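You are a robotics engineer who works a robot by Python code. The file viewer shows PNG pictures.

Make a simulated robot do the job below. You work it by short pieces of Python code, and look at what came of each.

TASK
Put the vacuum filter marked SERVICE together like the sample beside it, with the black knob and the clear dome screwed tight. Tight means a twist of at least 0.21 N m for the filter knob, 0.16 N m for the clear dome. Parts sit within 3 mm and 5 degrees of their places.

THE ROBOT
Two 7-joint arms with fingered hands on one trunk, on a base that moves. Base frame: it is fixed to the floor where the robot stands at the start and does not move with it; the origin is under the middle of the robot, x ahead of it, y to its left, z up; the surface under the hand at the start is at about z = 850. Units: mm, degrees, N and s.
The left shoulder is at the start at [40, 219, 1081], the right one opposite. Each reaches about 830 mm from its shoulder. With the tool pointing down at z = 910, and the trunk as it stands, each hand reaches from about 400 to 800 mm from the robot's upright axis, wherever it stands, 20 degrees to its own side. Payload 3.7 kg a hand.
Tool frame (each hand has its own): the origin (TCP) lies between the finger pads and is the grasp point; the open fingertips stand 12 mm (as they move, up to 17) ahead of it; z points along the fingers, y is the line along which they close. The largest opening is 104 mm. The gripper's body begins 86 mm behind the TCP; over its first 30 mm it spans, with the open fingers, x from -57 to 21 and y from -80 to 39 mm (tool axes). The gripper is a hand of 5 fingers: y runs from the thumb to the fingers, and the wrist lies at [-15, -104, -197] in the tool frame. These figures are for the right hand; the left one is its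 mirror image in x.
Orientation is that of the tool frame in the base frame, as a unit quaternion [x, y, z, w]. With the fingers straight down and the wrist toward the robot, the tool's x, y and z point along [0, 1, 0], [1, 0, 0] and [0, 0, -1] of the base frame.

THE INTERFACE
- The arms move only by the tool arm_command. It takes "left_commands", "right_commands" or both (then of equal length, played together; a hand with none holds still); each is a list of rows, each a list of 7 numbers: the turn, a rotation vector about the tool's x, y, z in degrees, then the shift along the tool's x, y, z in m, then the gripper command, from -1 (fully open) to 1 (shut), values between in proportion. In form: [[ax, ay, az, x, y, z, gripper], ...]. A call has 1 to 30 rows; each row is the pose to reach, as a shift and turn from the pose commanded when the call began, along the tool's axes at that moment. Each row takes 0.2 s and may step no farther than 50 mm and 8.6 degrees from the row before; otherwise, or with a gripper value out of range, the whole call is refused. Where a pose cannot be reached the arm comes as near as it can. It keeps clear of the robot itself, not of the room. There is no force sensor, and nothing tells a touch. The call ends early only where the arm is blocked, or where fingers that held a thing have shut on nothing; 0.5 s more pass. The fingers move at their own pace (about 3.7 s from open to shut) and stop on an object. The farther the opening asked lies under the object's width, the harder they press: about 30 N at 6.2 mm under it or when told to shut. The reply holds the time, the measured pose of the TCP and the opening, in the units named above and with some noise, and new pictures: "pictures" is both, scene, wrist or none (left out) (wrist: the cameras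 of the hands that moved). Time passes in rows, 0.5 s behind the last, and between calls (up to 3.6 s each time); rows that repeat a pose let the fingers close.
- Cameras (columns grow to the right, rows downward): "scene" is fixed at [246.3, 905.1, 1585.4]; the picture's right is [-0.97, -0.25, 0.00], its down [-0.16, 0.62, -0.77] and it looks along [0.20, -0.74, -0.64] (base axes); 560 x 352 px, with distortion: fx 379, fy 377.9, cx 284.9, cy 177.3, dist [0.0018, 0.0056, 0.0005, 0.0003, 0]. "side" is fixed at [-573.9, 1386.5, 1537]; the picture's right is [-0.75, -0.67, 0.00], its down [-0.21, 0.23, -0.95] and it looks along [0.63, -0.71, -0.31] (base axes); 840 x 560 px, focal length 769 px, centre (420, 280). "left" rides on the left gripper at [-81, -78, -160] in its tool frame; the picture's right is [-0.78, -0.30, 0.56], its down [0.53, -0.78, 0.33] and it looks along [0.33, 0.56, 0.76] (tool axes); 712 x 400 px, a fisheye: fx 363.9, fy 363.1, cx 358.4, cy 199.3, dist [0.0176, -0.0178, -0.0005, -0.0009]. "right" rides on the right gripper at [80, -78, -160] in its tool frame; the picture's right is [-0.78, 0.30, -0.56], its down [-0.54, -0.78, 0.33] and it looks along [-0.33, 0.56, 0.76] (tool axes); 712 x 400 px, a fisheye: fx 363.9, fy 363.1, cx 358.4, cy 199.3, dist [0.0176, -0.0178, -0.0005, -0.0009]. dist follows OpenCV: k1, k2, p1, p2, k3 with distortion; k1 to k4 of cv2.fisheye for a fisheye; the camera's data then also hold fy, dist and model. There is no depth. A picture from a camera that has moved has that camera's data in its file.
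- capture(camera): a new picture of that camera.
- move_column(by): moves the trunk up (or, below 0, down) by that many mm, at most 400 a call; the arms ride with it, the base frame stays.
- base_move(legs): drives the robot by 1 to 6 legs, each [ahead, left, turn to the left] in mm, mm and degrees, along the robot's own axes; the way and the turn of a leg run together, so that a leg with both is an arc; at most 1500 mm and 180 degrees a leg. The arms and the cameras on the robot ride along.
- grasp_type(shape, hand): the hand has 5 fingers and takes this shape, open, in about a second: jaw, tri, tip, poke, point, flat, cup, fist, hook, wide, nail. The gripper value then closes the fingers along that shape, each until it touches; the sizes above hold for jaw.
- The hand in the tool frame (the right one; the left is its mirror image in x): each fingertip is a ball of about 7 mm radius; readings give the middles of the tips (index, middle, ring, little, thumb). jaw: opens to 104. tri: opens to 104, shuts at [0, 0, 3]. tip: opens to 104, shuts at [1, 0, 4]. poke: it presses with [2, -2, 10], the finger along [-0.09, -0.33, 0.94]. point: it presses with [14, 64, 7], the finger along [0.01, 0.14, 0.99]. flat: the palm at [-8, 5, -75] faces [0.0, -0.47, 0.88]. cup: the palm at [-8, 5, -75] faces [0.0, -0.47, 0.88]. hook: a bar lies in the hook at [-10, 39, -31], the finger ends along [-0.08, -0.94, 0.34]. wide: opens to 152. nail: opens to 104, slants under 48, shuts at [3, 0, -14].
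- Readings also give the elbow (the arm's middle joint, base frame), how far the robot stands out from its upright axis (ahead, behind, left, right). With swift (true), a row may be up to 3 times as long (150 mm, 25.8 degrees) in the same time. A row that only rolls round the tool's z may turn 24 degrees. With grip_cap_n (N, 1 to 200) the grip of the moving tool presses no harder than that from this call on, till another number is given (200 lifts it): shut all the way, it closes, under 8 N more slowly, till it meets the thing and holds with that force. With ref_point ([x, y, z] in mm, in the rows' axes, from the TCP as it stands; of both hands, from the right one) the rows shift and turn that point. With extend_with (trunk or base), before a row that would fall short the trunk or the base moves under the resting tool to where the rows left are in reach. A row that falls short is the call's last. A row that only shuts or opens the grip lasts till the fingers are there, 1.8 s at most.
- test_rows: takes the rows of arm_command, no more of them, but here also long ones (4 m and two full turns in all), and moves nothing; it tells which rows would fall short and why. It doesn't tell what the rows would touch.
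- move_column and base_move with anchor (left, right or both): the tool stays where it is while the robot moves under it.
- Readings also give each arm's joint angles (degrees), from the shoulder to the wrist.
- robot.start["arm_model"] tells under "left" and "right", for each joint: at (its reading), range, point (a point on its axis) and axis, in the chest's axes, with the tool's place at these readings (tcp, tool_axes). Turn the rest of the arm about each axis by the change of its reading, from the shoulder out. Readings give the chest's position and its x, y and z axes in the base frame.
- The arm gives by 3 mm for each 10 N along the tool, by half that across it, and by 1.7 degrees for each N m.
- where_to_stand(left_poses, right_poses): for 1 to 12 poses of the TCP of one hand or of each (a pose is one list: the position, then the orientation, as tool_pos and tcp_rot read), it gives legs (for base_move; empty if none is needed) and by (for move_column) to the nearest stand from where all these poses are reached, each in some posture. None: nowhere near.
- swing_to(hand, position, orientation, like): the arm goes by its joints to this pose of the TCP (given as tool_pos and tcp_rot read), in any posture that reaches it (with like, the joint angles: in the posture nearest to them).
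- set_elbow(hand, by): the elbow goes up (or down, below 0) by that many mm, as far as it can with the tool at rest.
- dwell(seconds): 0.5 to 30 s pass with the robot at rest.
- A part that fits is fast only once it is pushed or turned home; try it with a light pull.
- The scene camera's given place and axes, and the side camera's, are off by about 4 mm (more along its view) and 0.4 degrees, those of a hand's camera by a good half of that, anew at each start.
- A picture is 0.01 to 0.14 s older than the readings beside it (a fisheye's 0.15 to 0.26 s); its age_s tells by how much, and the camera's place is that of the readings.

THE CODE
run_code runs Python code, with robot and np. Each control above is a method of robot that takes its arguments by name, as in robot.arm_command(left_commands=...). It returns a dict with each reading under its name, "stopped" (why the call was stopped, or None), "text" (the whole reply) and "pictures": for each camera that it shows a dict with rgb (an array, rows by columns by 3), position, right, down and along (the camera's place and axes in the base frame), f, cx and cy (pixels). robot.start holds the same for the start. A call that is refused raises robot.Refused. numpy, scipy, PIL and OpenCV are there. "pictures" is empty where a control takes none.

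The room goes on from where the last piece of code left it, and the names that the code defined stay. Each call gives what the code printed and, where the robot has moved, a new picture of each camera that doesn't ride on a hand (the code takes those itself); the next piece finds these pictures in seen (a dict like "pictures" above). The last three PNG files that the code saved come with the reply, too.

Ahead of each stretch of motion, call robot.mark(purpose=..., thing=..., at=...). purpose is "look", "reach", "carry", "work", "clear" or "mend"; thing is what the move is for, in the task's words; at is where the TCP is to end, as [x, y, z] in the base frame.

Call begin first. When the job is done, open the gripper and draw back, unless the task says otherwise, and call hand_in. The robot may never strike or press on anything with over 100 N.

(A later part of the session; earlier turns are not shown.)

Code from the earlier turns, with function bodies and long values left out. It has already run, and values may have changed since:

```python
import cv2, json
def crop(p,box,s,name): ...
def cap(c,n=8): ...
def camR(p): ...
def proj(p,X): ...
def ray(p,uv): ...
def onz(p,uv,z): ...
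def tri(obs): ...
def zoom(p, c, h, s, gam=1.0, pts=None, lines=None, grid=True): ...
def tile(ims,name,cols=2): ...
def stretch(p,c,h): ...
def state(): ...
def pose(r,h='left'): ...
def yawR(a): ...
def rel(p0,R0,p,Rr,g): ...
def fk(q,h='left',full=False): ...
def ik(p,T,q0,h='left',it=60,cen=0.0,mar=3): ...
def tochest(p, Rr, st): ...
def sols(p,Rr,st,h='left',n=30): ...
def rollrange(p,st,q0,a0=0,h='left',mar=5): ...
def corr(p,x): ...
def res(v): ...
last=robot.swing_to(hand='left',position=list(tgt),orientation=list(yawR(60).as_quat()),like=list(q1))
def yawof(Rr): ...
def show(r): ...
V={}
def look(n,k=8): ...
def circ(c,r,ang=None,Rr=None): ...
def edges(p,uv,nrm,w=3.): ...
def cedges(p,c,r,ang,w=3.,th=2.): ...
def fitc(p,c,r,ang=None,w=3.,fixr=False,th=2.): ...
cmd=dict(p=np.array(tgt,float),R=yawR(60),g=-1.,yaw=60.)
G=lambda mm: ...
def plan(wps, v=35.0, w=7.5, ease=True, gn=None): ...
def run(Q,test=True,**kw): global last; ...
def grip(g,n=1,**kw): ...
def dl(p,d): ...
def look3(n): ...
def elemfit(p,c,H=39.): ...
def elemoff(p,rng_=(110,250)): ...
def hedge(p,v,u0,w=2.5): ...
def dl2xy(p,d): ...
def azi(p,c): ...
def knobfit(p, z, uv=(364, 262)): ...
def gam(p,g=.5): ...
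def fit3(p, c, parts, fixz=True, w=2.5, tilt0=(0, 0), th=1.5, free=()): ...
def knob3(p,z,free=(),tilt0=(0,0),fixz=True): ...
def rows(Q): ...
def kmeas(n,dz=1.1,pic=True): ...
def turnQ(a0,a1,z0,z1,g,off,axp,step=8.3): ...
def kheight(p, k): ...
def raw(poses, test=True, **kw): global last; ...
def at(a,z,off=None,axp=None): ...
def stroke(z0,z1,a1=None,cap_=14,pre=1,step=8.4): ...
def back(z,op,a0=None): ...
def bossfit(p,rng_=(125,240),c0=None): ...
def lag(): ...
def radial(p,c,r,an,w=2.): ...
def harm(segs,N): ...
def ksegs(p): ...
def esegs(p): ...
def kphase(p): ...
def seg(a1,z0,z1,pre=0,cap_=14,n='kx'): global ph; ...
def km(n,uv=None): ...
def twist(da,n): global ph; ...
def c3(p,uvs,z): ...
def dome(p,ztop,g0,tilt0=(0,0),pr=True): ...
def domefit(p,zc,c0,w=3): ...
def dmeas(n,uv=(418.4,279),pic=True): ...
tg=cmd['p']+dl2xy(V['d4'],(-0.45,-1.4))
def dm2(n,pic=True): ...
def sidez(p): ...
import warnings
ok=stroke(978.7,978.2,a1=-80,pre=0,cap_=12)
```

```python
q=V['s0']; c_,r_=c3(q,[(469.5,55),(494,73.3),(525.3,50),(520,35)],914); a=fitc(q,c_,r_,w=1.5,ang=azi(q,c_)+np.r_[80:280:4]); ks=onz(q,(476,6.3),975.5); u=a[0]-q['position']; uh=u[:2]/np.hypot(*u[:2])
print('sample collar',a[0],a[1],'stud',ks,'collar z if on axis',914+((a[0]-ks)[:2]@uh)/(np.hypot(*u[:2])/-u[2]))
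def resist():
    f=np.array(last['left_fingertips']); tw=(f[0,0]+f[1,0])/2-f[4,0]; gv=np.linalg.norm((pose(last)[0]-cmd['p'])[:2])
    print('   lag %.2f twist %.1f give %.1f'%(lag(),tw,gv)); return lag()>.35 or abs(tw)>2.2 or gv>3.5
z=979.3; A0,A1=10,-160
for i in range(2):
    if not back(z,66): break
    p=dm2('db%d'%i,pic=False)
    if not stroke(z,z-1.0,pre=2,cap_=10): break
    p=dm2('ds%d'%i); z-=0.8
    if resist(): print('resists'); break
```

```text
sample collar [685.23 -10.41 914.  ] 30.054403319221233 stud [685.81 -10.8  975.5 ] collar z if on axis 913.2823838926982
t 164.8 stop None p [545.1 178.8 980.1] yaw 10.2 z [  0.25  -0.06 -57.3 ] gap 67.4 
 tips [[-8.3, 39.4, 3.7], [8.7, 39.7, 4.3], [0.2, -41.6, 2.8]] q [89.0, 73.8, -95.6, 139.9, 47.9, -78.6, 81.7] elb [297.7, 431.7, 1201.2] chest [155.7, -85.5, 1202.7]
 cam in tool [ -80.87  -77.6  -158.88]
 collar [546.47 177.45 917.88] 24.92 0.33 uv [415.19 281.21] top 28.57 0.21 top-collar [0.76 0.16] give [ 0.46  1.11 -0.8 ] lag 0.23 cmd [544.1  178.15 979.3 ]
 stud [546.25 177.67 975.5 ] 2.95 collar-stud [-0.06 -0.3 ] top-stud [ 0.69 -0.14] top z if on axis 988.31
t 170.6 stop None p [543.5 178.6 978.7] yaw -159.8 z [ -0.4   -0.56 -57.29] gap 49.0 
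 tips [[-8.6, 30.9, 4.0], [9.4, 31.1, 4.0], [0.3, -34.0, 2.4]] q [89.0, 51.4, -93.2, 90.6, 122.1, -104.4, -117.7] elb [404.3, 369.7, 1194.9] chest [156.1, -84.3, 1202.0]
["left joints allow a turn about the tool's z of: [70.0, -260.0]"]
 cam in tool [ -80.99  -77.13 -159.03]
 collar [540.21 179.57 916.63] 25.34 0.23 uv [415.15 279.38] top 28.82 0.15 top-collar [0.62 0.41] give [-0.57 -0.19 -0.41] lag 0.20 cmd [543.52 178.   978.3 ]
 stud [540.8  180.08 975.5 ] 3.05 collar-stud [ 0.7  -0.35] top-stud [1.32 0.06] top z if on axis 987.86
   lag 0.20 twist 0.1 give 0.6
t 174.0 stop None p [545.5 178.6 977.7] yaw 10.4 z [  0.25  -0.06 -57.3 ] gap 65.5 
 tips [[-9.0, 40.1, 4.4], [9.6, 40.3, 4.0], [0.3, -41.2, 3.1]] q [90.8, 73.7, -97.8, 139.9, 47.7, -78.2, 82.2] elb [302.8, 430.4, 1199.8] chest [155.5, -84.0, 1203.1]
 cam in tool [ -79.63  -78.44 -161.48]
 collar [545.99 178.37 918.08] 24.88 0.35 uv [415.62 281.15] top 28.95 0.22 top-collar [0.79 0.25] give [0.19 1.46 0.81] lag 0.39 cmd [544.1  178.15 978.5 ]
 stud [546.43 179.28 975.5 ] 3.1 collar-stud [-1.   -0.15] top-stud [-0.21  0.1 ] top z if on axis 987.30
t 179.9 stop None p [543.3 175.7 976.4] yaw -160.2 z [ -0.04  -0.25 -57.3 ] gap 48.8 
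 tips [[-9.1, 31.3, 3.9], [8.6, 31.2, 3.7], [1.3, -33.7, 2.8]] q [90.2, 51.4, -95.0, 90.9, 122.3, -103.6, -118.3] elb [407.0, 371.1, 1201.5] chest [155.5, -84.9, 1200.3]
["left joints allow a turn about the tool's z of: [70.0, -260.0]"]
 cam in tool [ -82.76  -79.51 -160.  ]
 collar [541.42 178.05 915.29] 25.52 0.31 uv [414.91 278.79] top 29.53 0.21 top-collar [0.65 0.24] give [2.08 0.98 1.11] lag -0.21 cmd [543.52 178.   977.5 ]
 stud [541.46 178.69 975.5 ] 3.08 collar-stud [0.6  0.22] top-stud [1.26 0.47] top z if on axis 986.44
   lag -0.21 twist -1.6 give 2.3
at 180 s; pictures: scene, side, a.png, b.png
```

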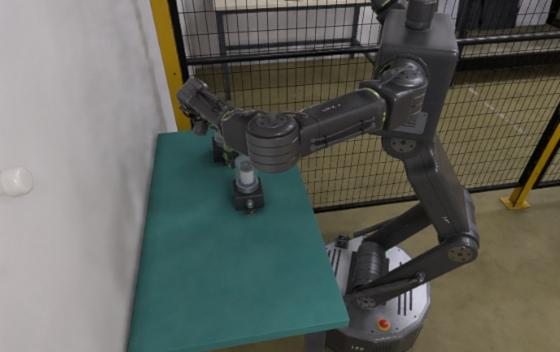

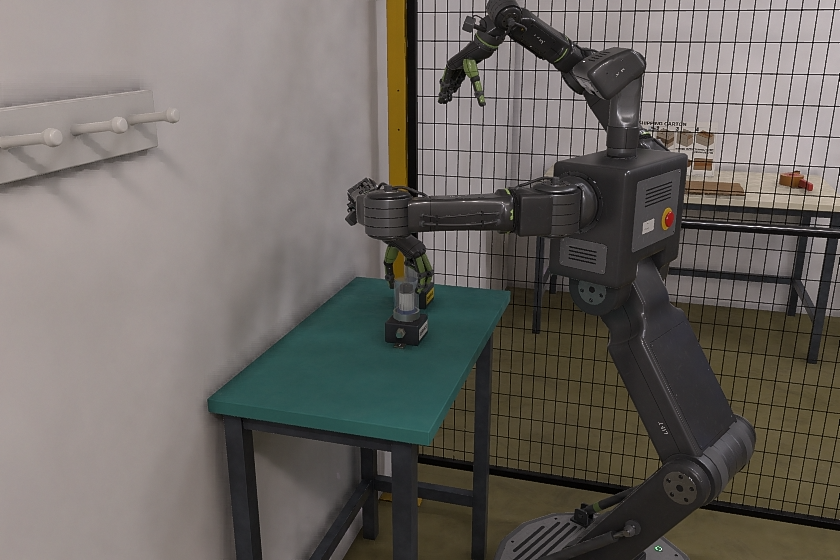

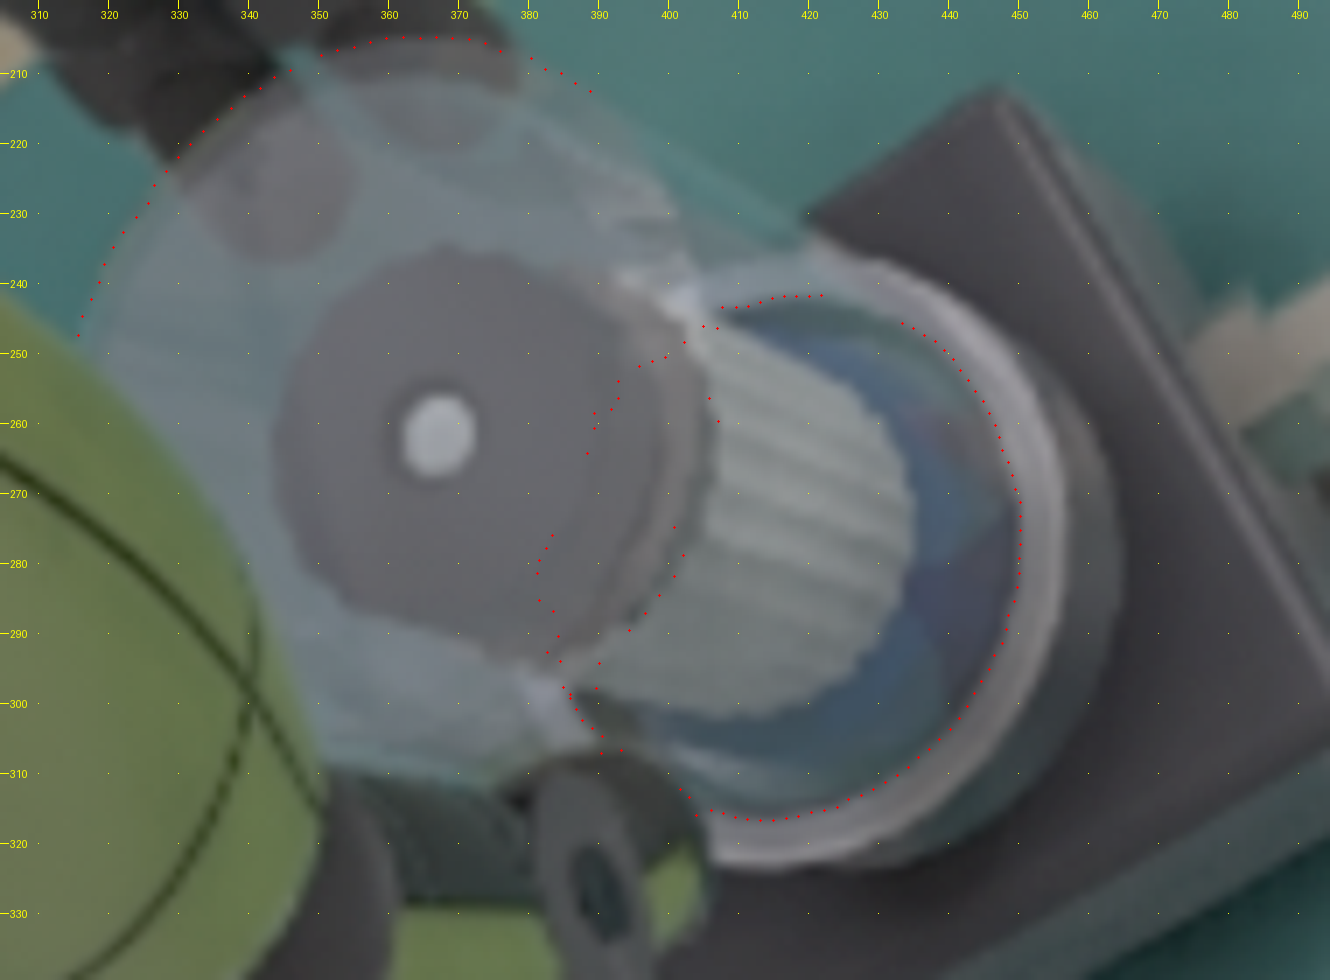

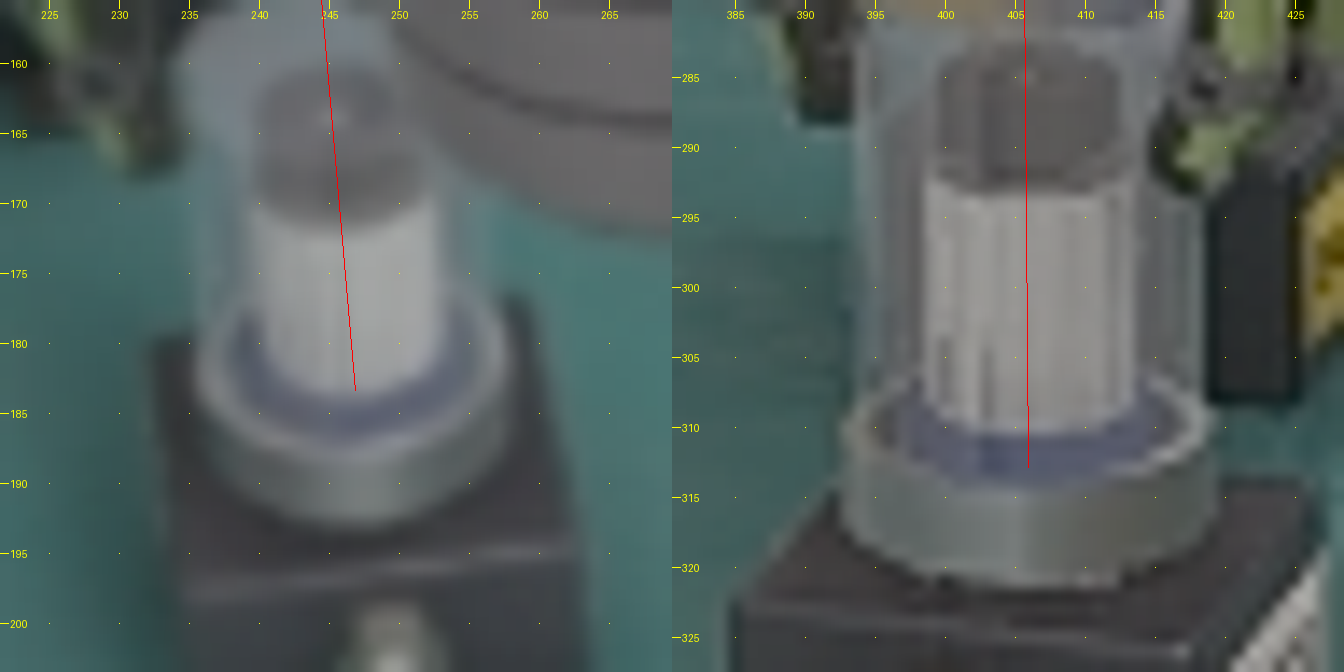

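```python
z=978.0
for i in range(2,5):
    if not back(z,66): break
    p=dm2('db%d'%i,pic=False)
    if not stroke(z,z-0.9,pre=2,cap_=10): break
    p=dm2('ds%d'%i); z-=0.9
    if resist(): print('resists'); break
```

```text
t 183.3 stop None p [543.9 178.4 978.8] yaw 10.1 z [  0.25  -0.06 -57.3 ] gap 66.7 
 tips [[-9.3, 40.3, 4.9], [8.6, 40.6, 3.9], [-0.2, -41.0, 3.3]] q [91.6, 73.7, -98.5, 139.9, 47.9, -78.0, 82.2] elb [300.9, 432.2, 1201.5] chest [155.8, -84.9, 1200.9]
 cam in tool [ -79.25  -78.08 -158.08]
 collar [544.01 178.71 915.78] 24.76 0.4 uv [415.28 281.57] top 28.73 0.25 top-collar [0.69 0.09] give [ 0.28 -0.15 -0.8 ] lag 0.14 cmd [544.1  178.15 978.  ]
 stud [543.86 178.76 975.5 ] 3.06 collar-stud [ 0.05 -0.15] top-stud [ 0.74 -0.06] top z if on axis 986.28
t 189.2 stop None p [544.4 177.4 975.8] yaw -160.2 z [ -0.1   -0.35 -57.3 ] gap 48.4 
 tips [[-8.9, 31.3, 4.1], [9.1, 30.4, 5.0], [-0.5, -33.3, 3.0]] q [90.5, 51.2, -96.0, 90.7, 122.5, -103.1, -118.6] elb [407.3, 367.5, 1203.0] chest [155.1, -84.5, 1203.6]
["left joints allow a turn about the tool's z of: [70.0, -260.0]"]
 cam in tool [ -81.98  -77.65 -160.51]
 collar [541.63 179.31 915.21] 25.34 0.26 uv [415.28 279.59] top 29.35 0.27 top-collar [0.34 0.4 ] give [ 0.85 -0.63  1.3 ] lag -0.21 cmd [543.52 178.   977.1 ]
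 stud [541.51 179.55 975.5 ] 3.06 collar-stud [0.17 0.21] top-stud [0.5 0.6] top z if on axis 985.37
   lag -0.21 twist 0.6 give 1.1
t 192.6 stop None p [544.7 177.  978.4] yaw 10.0 z [  0.16   0.01 -57.3 ] gap 67.5 
 tips [[-9.3, 40.4, 4.3], [9.2, 40.4, 3.8], [-0.1, -41.3, 3.5]] q [90.4, 73.5, -97.6, 139.8, 47.4, -78.1, 82.1] elb [300.9, 432.5, 1202.4] chest [155.0, -84.5, 1203.8]
 cam in tool [ -78.88  -78.91 -158.9 ]
 collar [544.43 178.14 916.21] 24.81 0.31 uv [414.72 281.42] top 28.87 0.26 top-collar [-0.05  0.31] give [-1.24  0.4  -1.3 ] lag -0.02 cmd [544.1  178.15 977.1 ]
 stud [544.55 178.55 975.5 ] 3.04 collar-stud [-0.41 -0.14] top-stud [-0.47  0.17] top z if on axis 985.08
t 198.4 stop None p [542.6 177.9 975.1] yaw -160.0 z [ -0.13  -0.19 -57.3 ] gap 49.4 
 tips [[-10.3, 31.4, 4.0], [8.7, 32.1, 4.1], [0.3, -35.3, 3.1]] q [90.9, 51.2, -96.6, 90.6, 122.7, -102.9, -118.6] elb [407.0, 368.7, 1208.5] chest [156.4, -84.6, 1203.1]
["left joints allow a turn about the tool's z of: [70.0, -260.0]"]
 cam in tool [ -81.83  -78.99 -160.85]
 collar [541.02 179.5  914.84] 25.3 0.31 uv [415.17 279.59] top 29.04 0.24 top-collar [0.57 0.32] give [-0.22  0.89  1.1 ] lag -0.05 cmd [543.52 178.   976.2 ]
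 stud [540.86 179.18 975.5 ] 3.05 collar-stud [-0.36  0.02] top-stud [0.21 0.34] top z if on axis 984.62
   lag -0.05 twist -1.1 give 0.9
t 201.8 stop None p [544.4 179.  976.9] yaw 10.0 z [  0.09  -0.07 -57.3 ] gap 65.9 
 tips [[-8.7, 40.4, 3.9], [8.3, 40.1, 3.4], [-0.6, -39.9, 3.4]] q [91.5, 73.7, -99.0, 139.8, 47.6, -77.6, 82.2] elb [300.0, 430.6, 1205.3] chest [156.6, -84.4, 1203.0]
 cam in tool [ -80.85  -78.35 -157.68]
 collar [546.51 174.91 913.48] 25.53 0.45 uv [418.21 277.46] top 28.87 0.29 top-collar [2.16 3.23] give [ 0.78  0.45 -0.7 ] lag -0.02 cmd [544.1  178.15 976.2 ]
 stud [544.54 178.13 975.5 ] 2.94 collar-stud [-1.53 -3.46] top-stud [ 0.63 -0.23] top z if on axis 983.83
t 207.6 stop None p [542.7 176.2 974.9] yaw -159.8 z [ -0.26  -0.38 -57.3 ] gap 48.6 
 tips [[-9.0, 31.8, 3.8], [8.1, 30.3, 4.2], [-1.5, -33.7, 3.5]] q [92.7, 51.0, -99.1, 90.6, 124.0, -101.8, -119.3] elb [408.4, 365.6, 1209.6] chest [155.7, -83.6, 1200.9]
["left joints allow a turn about the tool's z of: [70.0, -260.0]"]
 cam in tool [ -82.7   -78.89 -158.9 ]
 collar [540.39 178.02 912.69] 25.5 0.29 uv [415.13 279.34] top 29.07 0.22 top-collar [0.31 0.17] give [1.4  1.39 0.42] lag 0.20 cmd [543.52 178.   975.3 ]
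 stud [540.73 178.96 975.5 ] 3.01 collar-stud [1.   0.06] top-stud [1.31 0.23] top z if on axis 983.91
   lag 0.20 twist 1.0 give 2.0
at 208 s; pictures: scene, side, a.png, b.png
```

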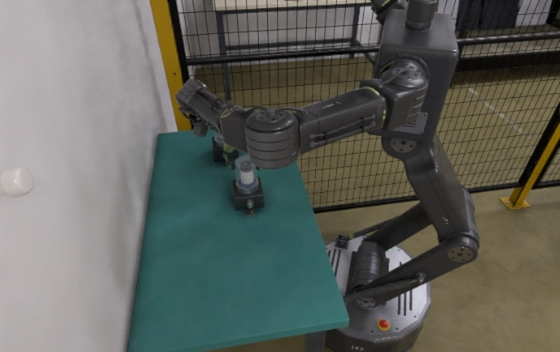

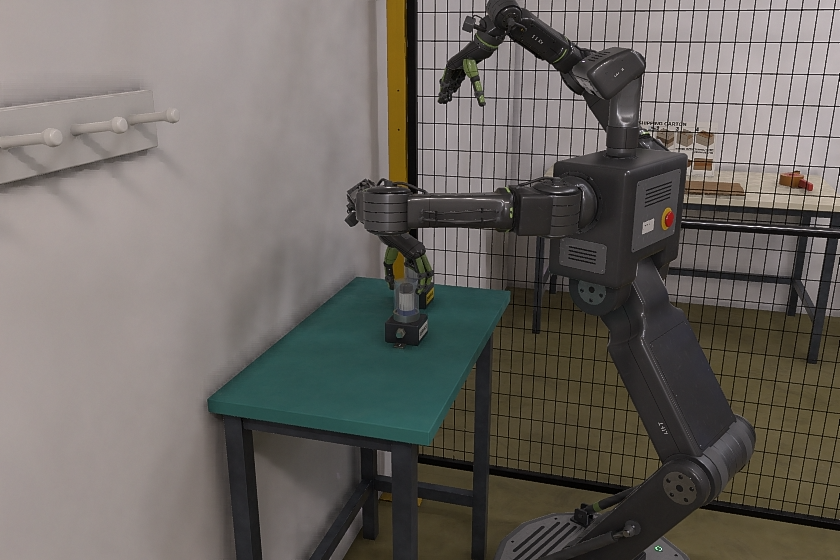

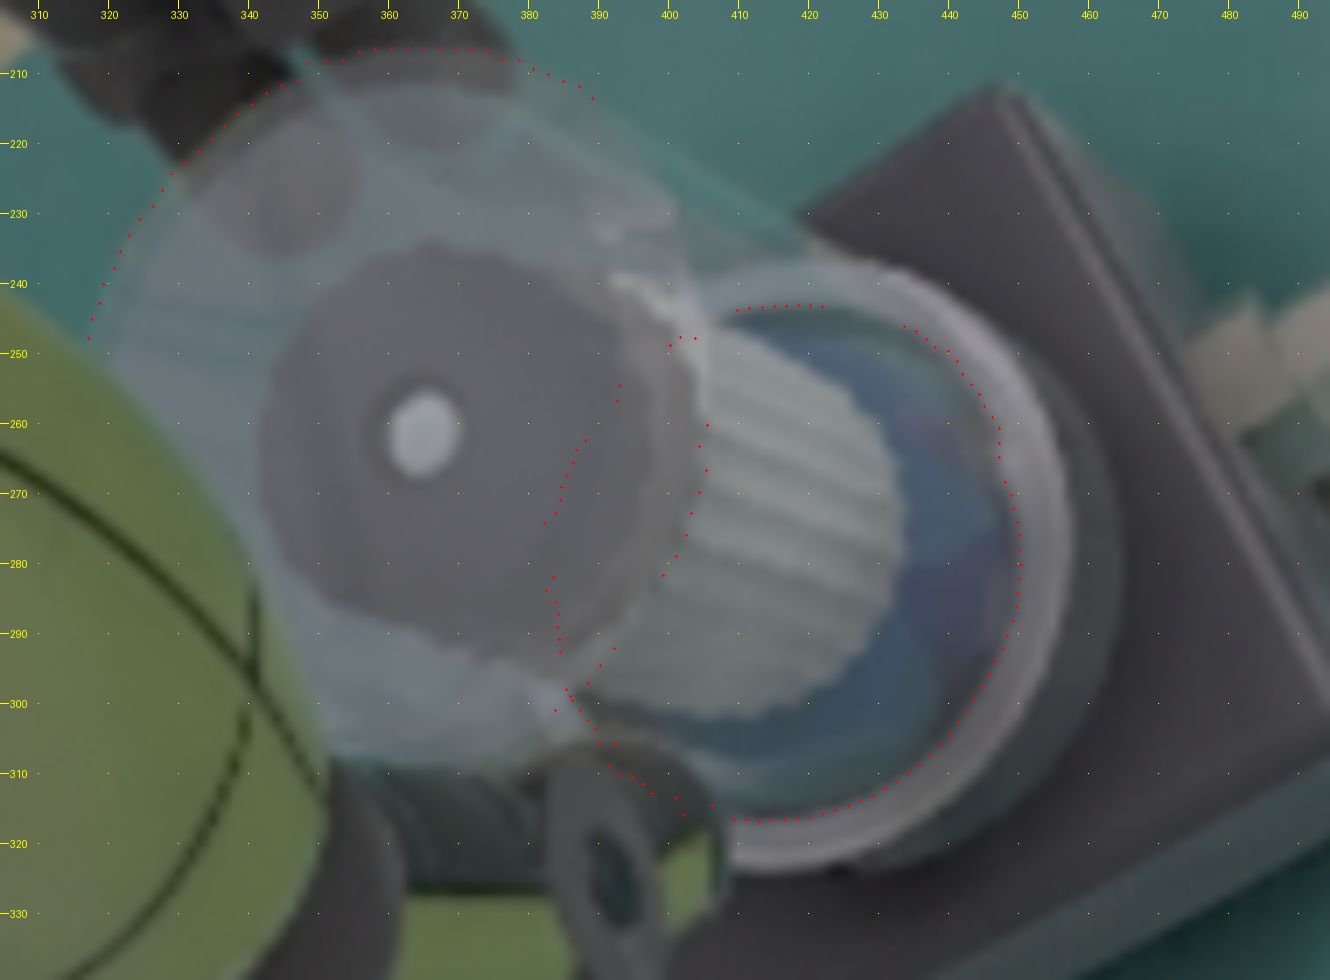

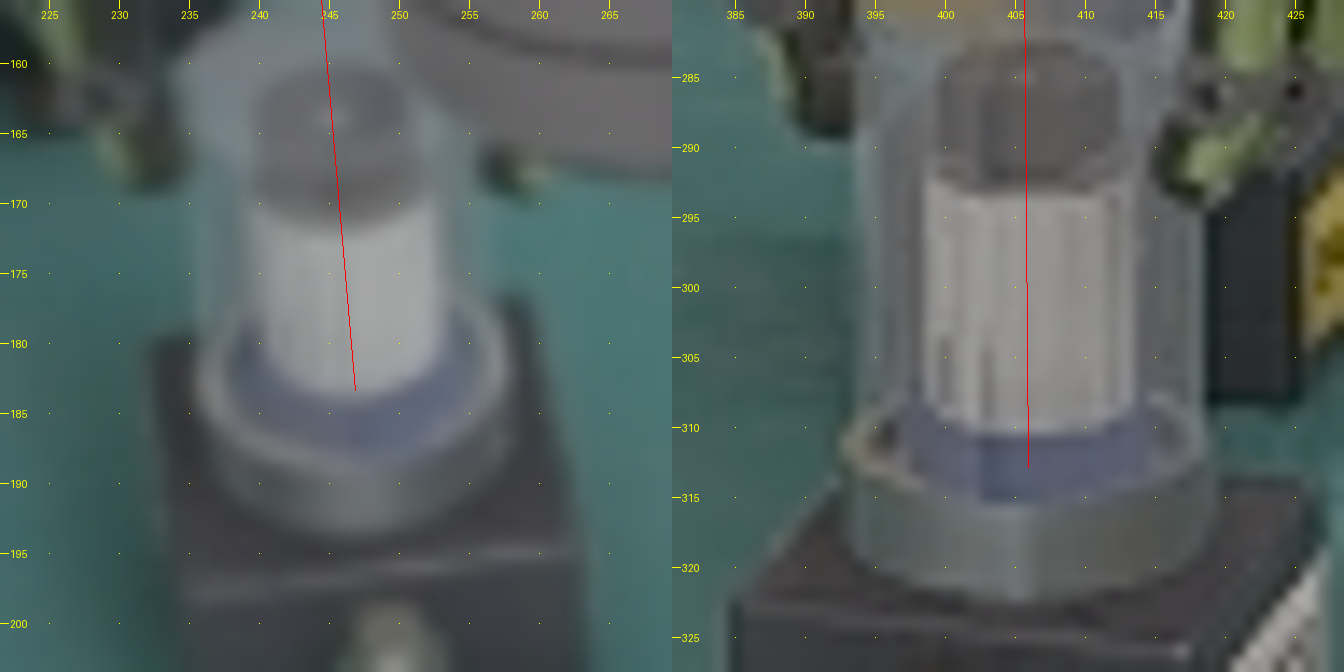

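```python
z=cmd['p'][2]
def dtw(da,n,**kw):
    a0=cmd['yaw']; m=max(4,int(np.ceil(da/6))+1); u=np.linspace(0,1,m+1)[1:]; u=u*(1.3-.3*u)
    Q=np.array([np.r_[at(a0-da*x,z),a0-da*x,1] for x in u]); ok=run(Q,**kw); p=dm2(n); return resist()
dtw(9,'dt0')
```

```text
t 208.7 stop None p [543.1 176.2 975. ] yaw -168.7 z [  0.05  -0.48 -57.3 ] gap 48.6 
 tips [[-9.0, 31.8, 3.8], [7.8, 31.9, 3.8], [-0.5, -33.0, 3.1]] q [92.5, 49.1, -98.7, 90.8, 121.6, -105.1, -125.2] elb [415.2, 360.2, 1211.9] chest [155.7, -83.3, 1200.9]
["left joints allow a turn about the tool's z of: [60.0, -270.0]"]
 cam in tool [ -82.86  -78.67 -160.07]
 collar [540.52 177.8  913.95] 25.6 0.33 uv [414.91 278.54] top 28.88 0.22 top-collar [ 0.05 -0.42] give [1.73 0.76 0.32] lag 0.28 cmd [543.51 178.04 975.3 ]
 stud [540.28 178.54 975.5 ] 3.11 collar-stud [0.5 0.6] top-stud [0.55 0.18] top z if on axis 984.16
   lag 0.28 twist -0.1 give 1.9
at 209 s; pictures: scene, side, a.png, b.png
```

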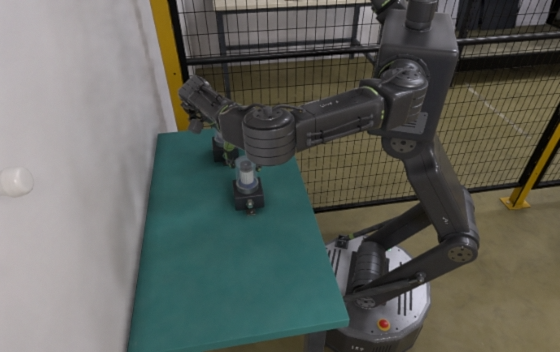

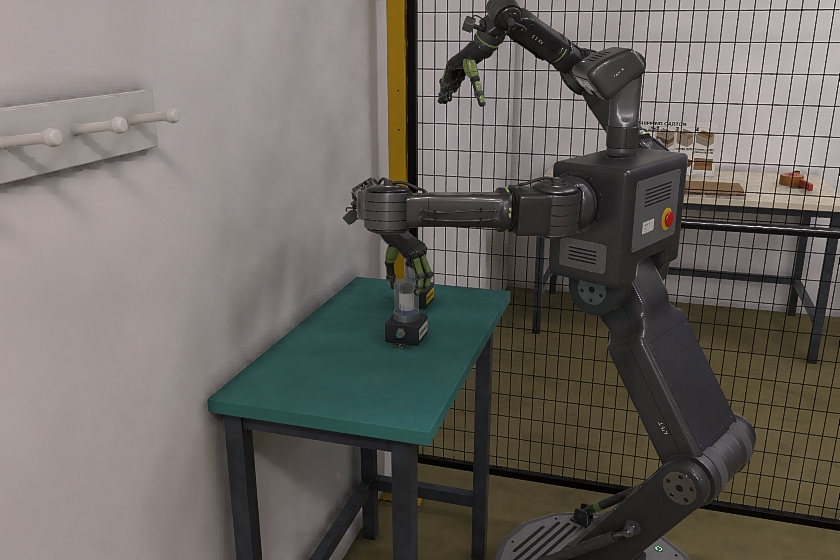

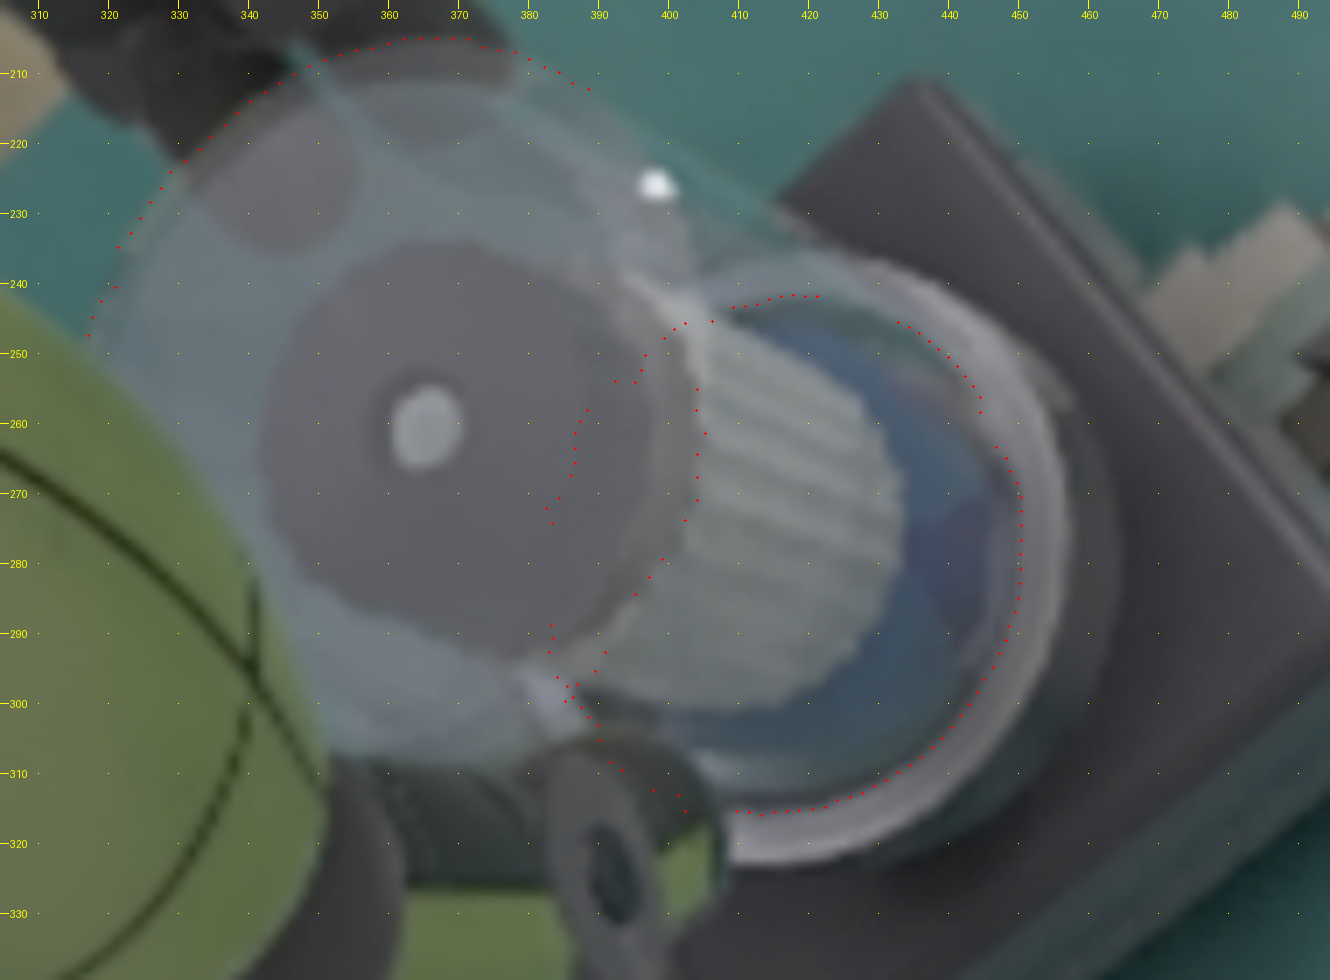

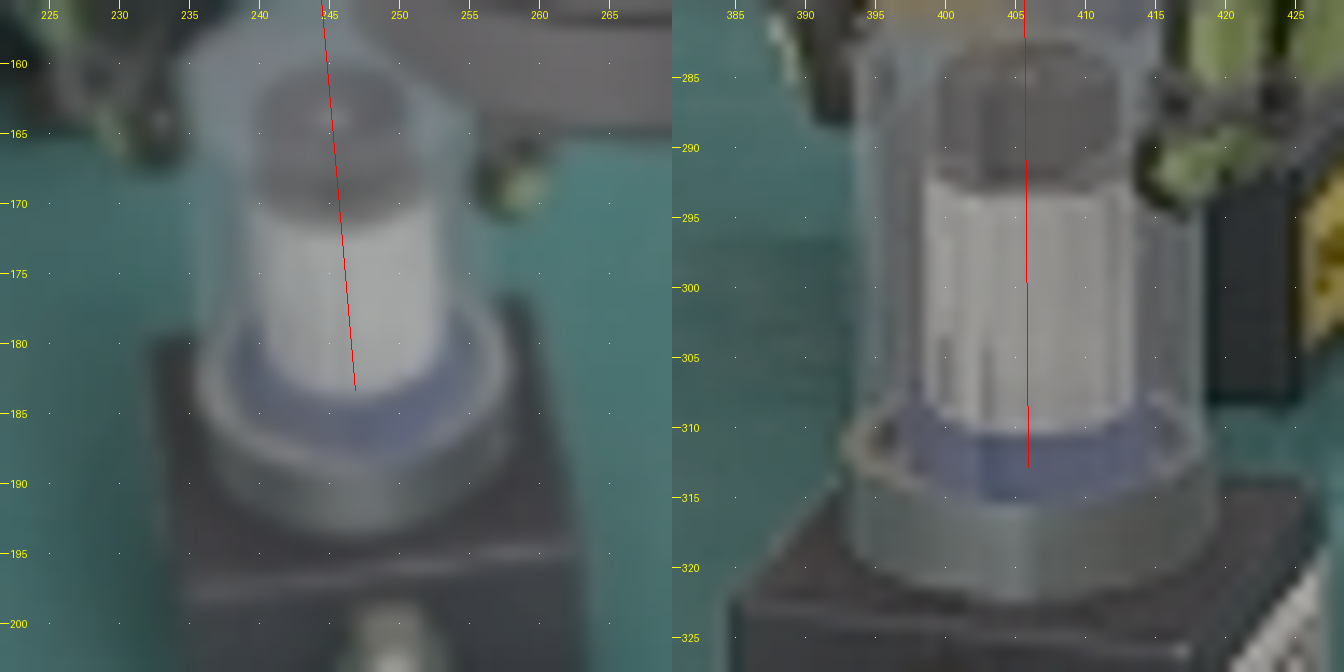

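```python
grip(1,1,grip_cap_n=20); print(lag())
dtw(9,'dt1')
```

```text
t 209.3 stop None p [543.  176.1 975.1] yaw -168.8 z [  0.06  -0.65 -57.29] gap 46.4 
 tips [[-9.0, 31.8, 3.8], [8.2, 31.4, 4.9], [-0.5, -33.0, 3.1]] q [92.5, 49.1, -98.7, 90.8, 121.5, -105.2, -125.2] elb [415.2, 360.2, 1211.9] chest [155.7, -83.4, 1200.9]
["left joints allow a turn about the tool's z of: [60.0, -270.0]"]
0.19516173758185573
t 210.3 stop None p [543. 176. 975.] yaw -177.4 z [ -0.23  -0.25 -57.3 ] gap 45.9 
 tips [[-9.1, 31.5, 3.8], [8.2, 31.4, 4.9], [-0.5, -33.0, 3.1]] q [92.4, 47.2, -98.6, 91.1, 119.0, -108.4, -130.8] elb [423.6, 351.9, 1208.8] chest [155.8, -83.7, 1200.9]
["left joints allow a turn about the tool's z of: [50.0, -280.0]"]
 cam in tool [ -82.38  -79.75 -160.09]
 collar [542.41 179.55 913.98] 25.44 0.21 uv [415.61 278.29] top 28.72 0.18 top-collar [ 0.76 -0.01] give [2.06 0.59 0.31] lag 0.59 cmd [543.5  178.09 975.3 ]
 stud [542.09 179.4  975.5 ] 3.07 collar-stud [-0.32  0.14] top-stud [0.44 0.14] top z if on axis 984.06
   lag 0.59 twist 0.0 give 2.1
at 210 s; pictures: scene, side, a.png, b.png
```

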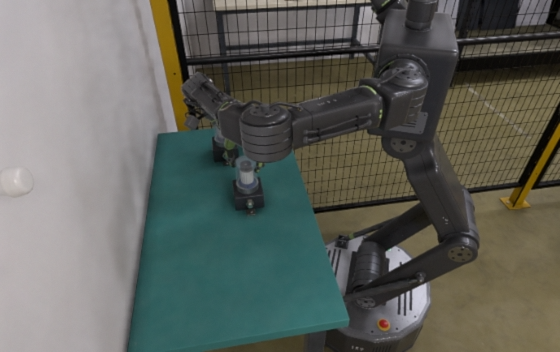

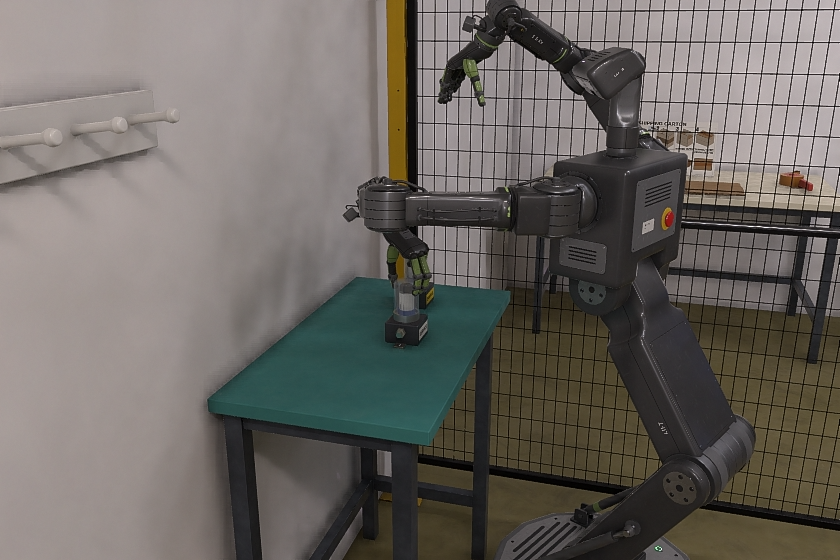

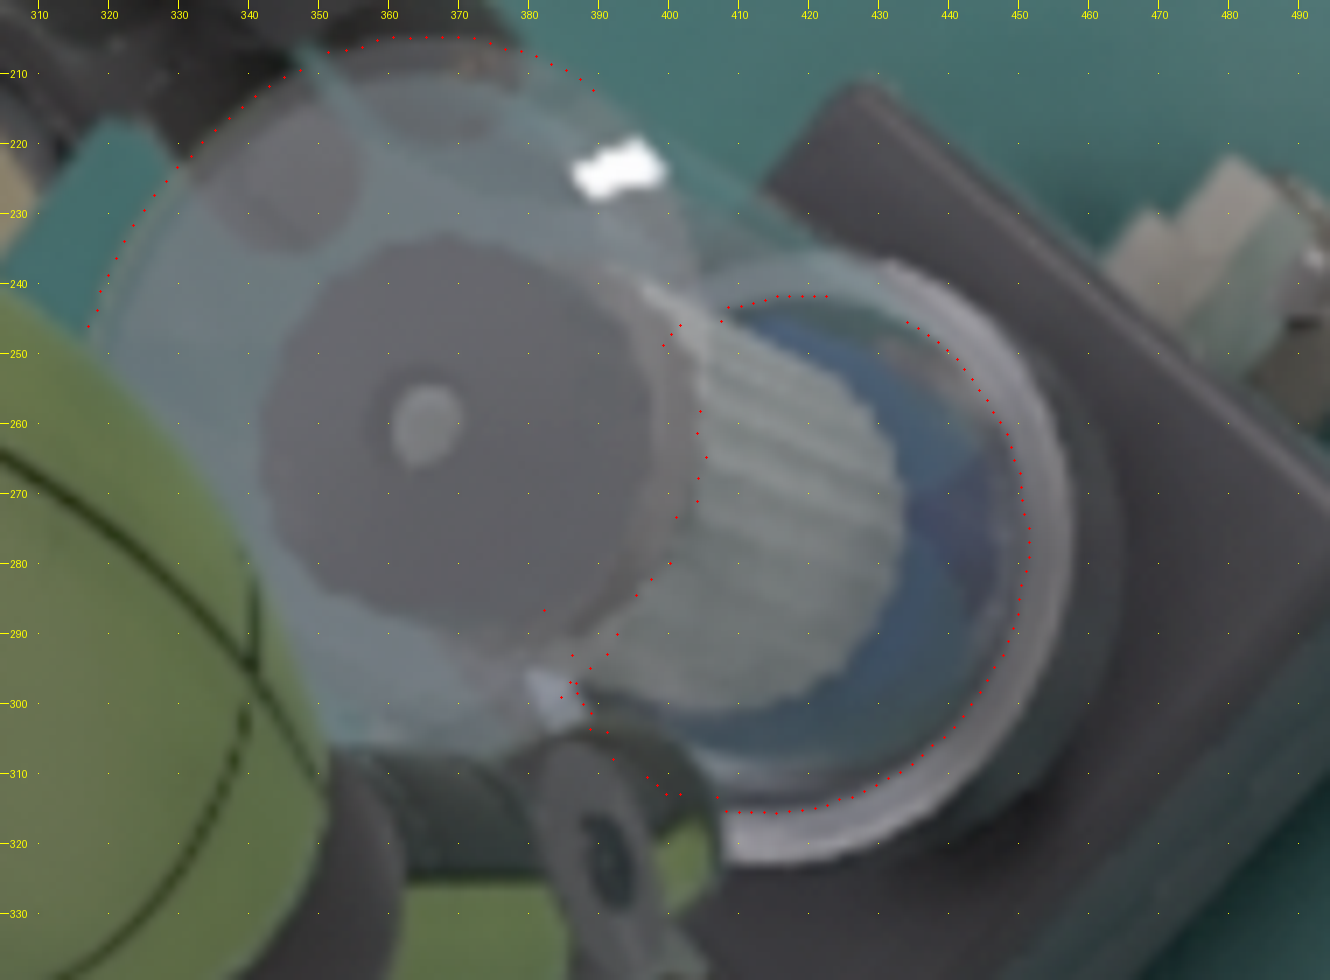

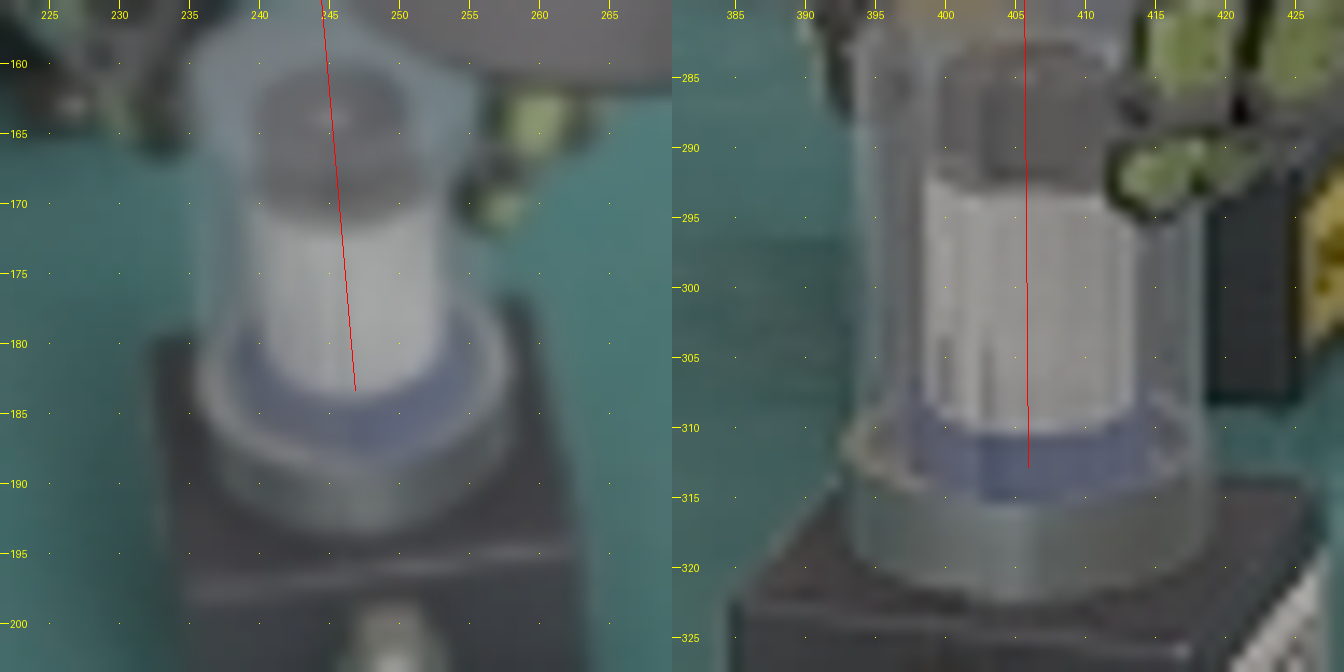

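```python
dtw(4,'dt2'); l1=lag()
robot.mark(purpose='clear',thing='clear dome',at=[500,260,1100])
grip(G(72)); print('loaded',l1,'unloaded',lag(),'N m',(l1-lag())/1.7)
p=dm2('dt3')
```

```text
t 211.3 stop None p [543.1 175.9 974.9] yaw 178.4 z [ -0.09  -0.41 -57.3 ] gap 46.0 
 tips [[-9.1, 31.5, 3.8], [8.2, 31.4, 4.9], [-0.5, -33.0, 3.1]] q [95.6, 46.0, -103.2, 91.5, 119.4, -107.7, -134.9] elb [428.3, 348.2, 1221.5] chest [155.6, -83.5, 1200.6]
["left joints allow a turn about the tool's z of: [50.0, -280.0]"]
 cam in tool [ -82.53  -78.46 -159.69]
 collar [541.16 180.08 913.48] 25.53 0.24 uv [415.56 278.13] top 28.68 0.2 top-collar [ 0.46 -0.01] give [2.22 0.34 0.42] lag 0.38 cmd [543.5  178.11 975.3 ]
 stud [541.24 180.3  975.5 ] 3.1 collar-stud [0.21 0.1 ] top-stud [0.68 0.09] top z if on axis 983.87
   lag 0.38 twist 0.0 give 2.2
t 212.6 stop None p [543.5 177.  974. ] yaw 178.2 z [  0.    0.  -57.3] gap 72.2 
 tips [[-9.2, 42.6, 4.2], [9.1, 42.5, 4.2], [0.0, -43.7, 2.7]] q [95.6, 45.9, -103.2, 91.7, 119.1, -107.7, -134.7] elb [428.3, 348.2, 1221.5] chest [157.3, -85.2, 1201.4]
["left joints allow a turn about the tool's z of: [50.0, -280.0]"]
loaded 0.3790270010442782 unloaded 0.21724829924846745 N m 0.09516394223282987
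 cam in tool [ -81.76  -77.89 -161.2 ]
 collar [540.02 180.75 914.1 ] 25.44 0.2 uv [414.85 276.78] top 28.61 0.3 top-collar [0.43 0.06] give [ 1.11 -0.03  1.3 ] lag 0.22 cmd [543.5  178.11 975.3 ]
 stud [540.02 180.68 975.5 ] 3.08 collar-stud [-0.05 -0.05] top-stud [0.38 0.  ] top z if on axis 984.11
at 213 s; pictures: scene, side, a.png, b.png
```

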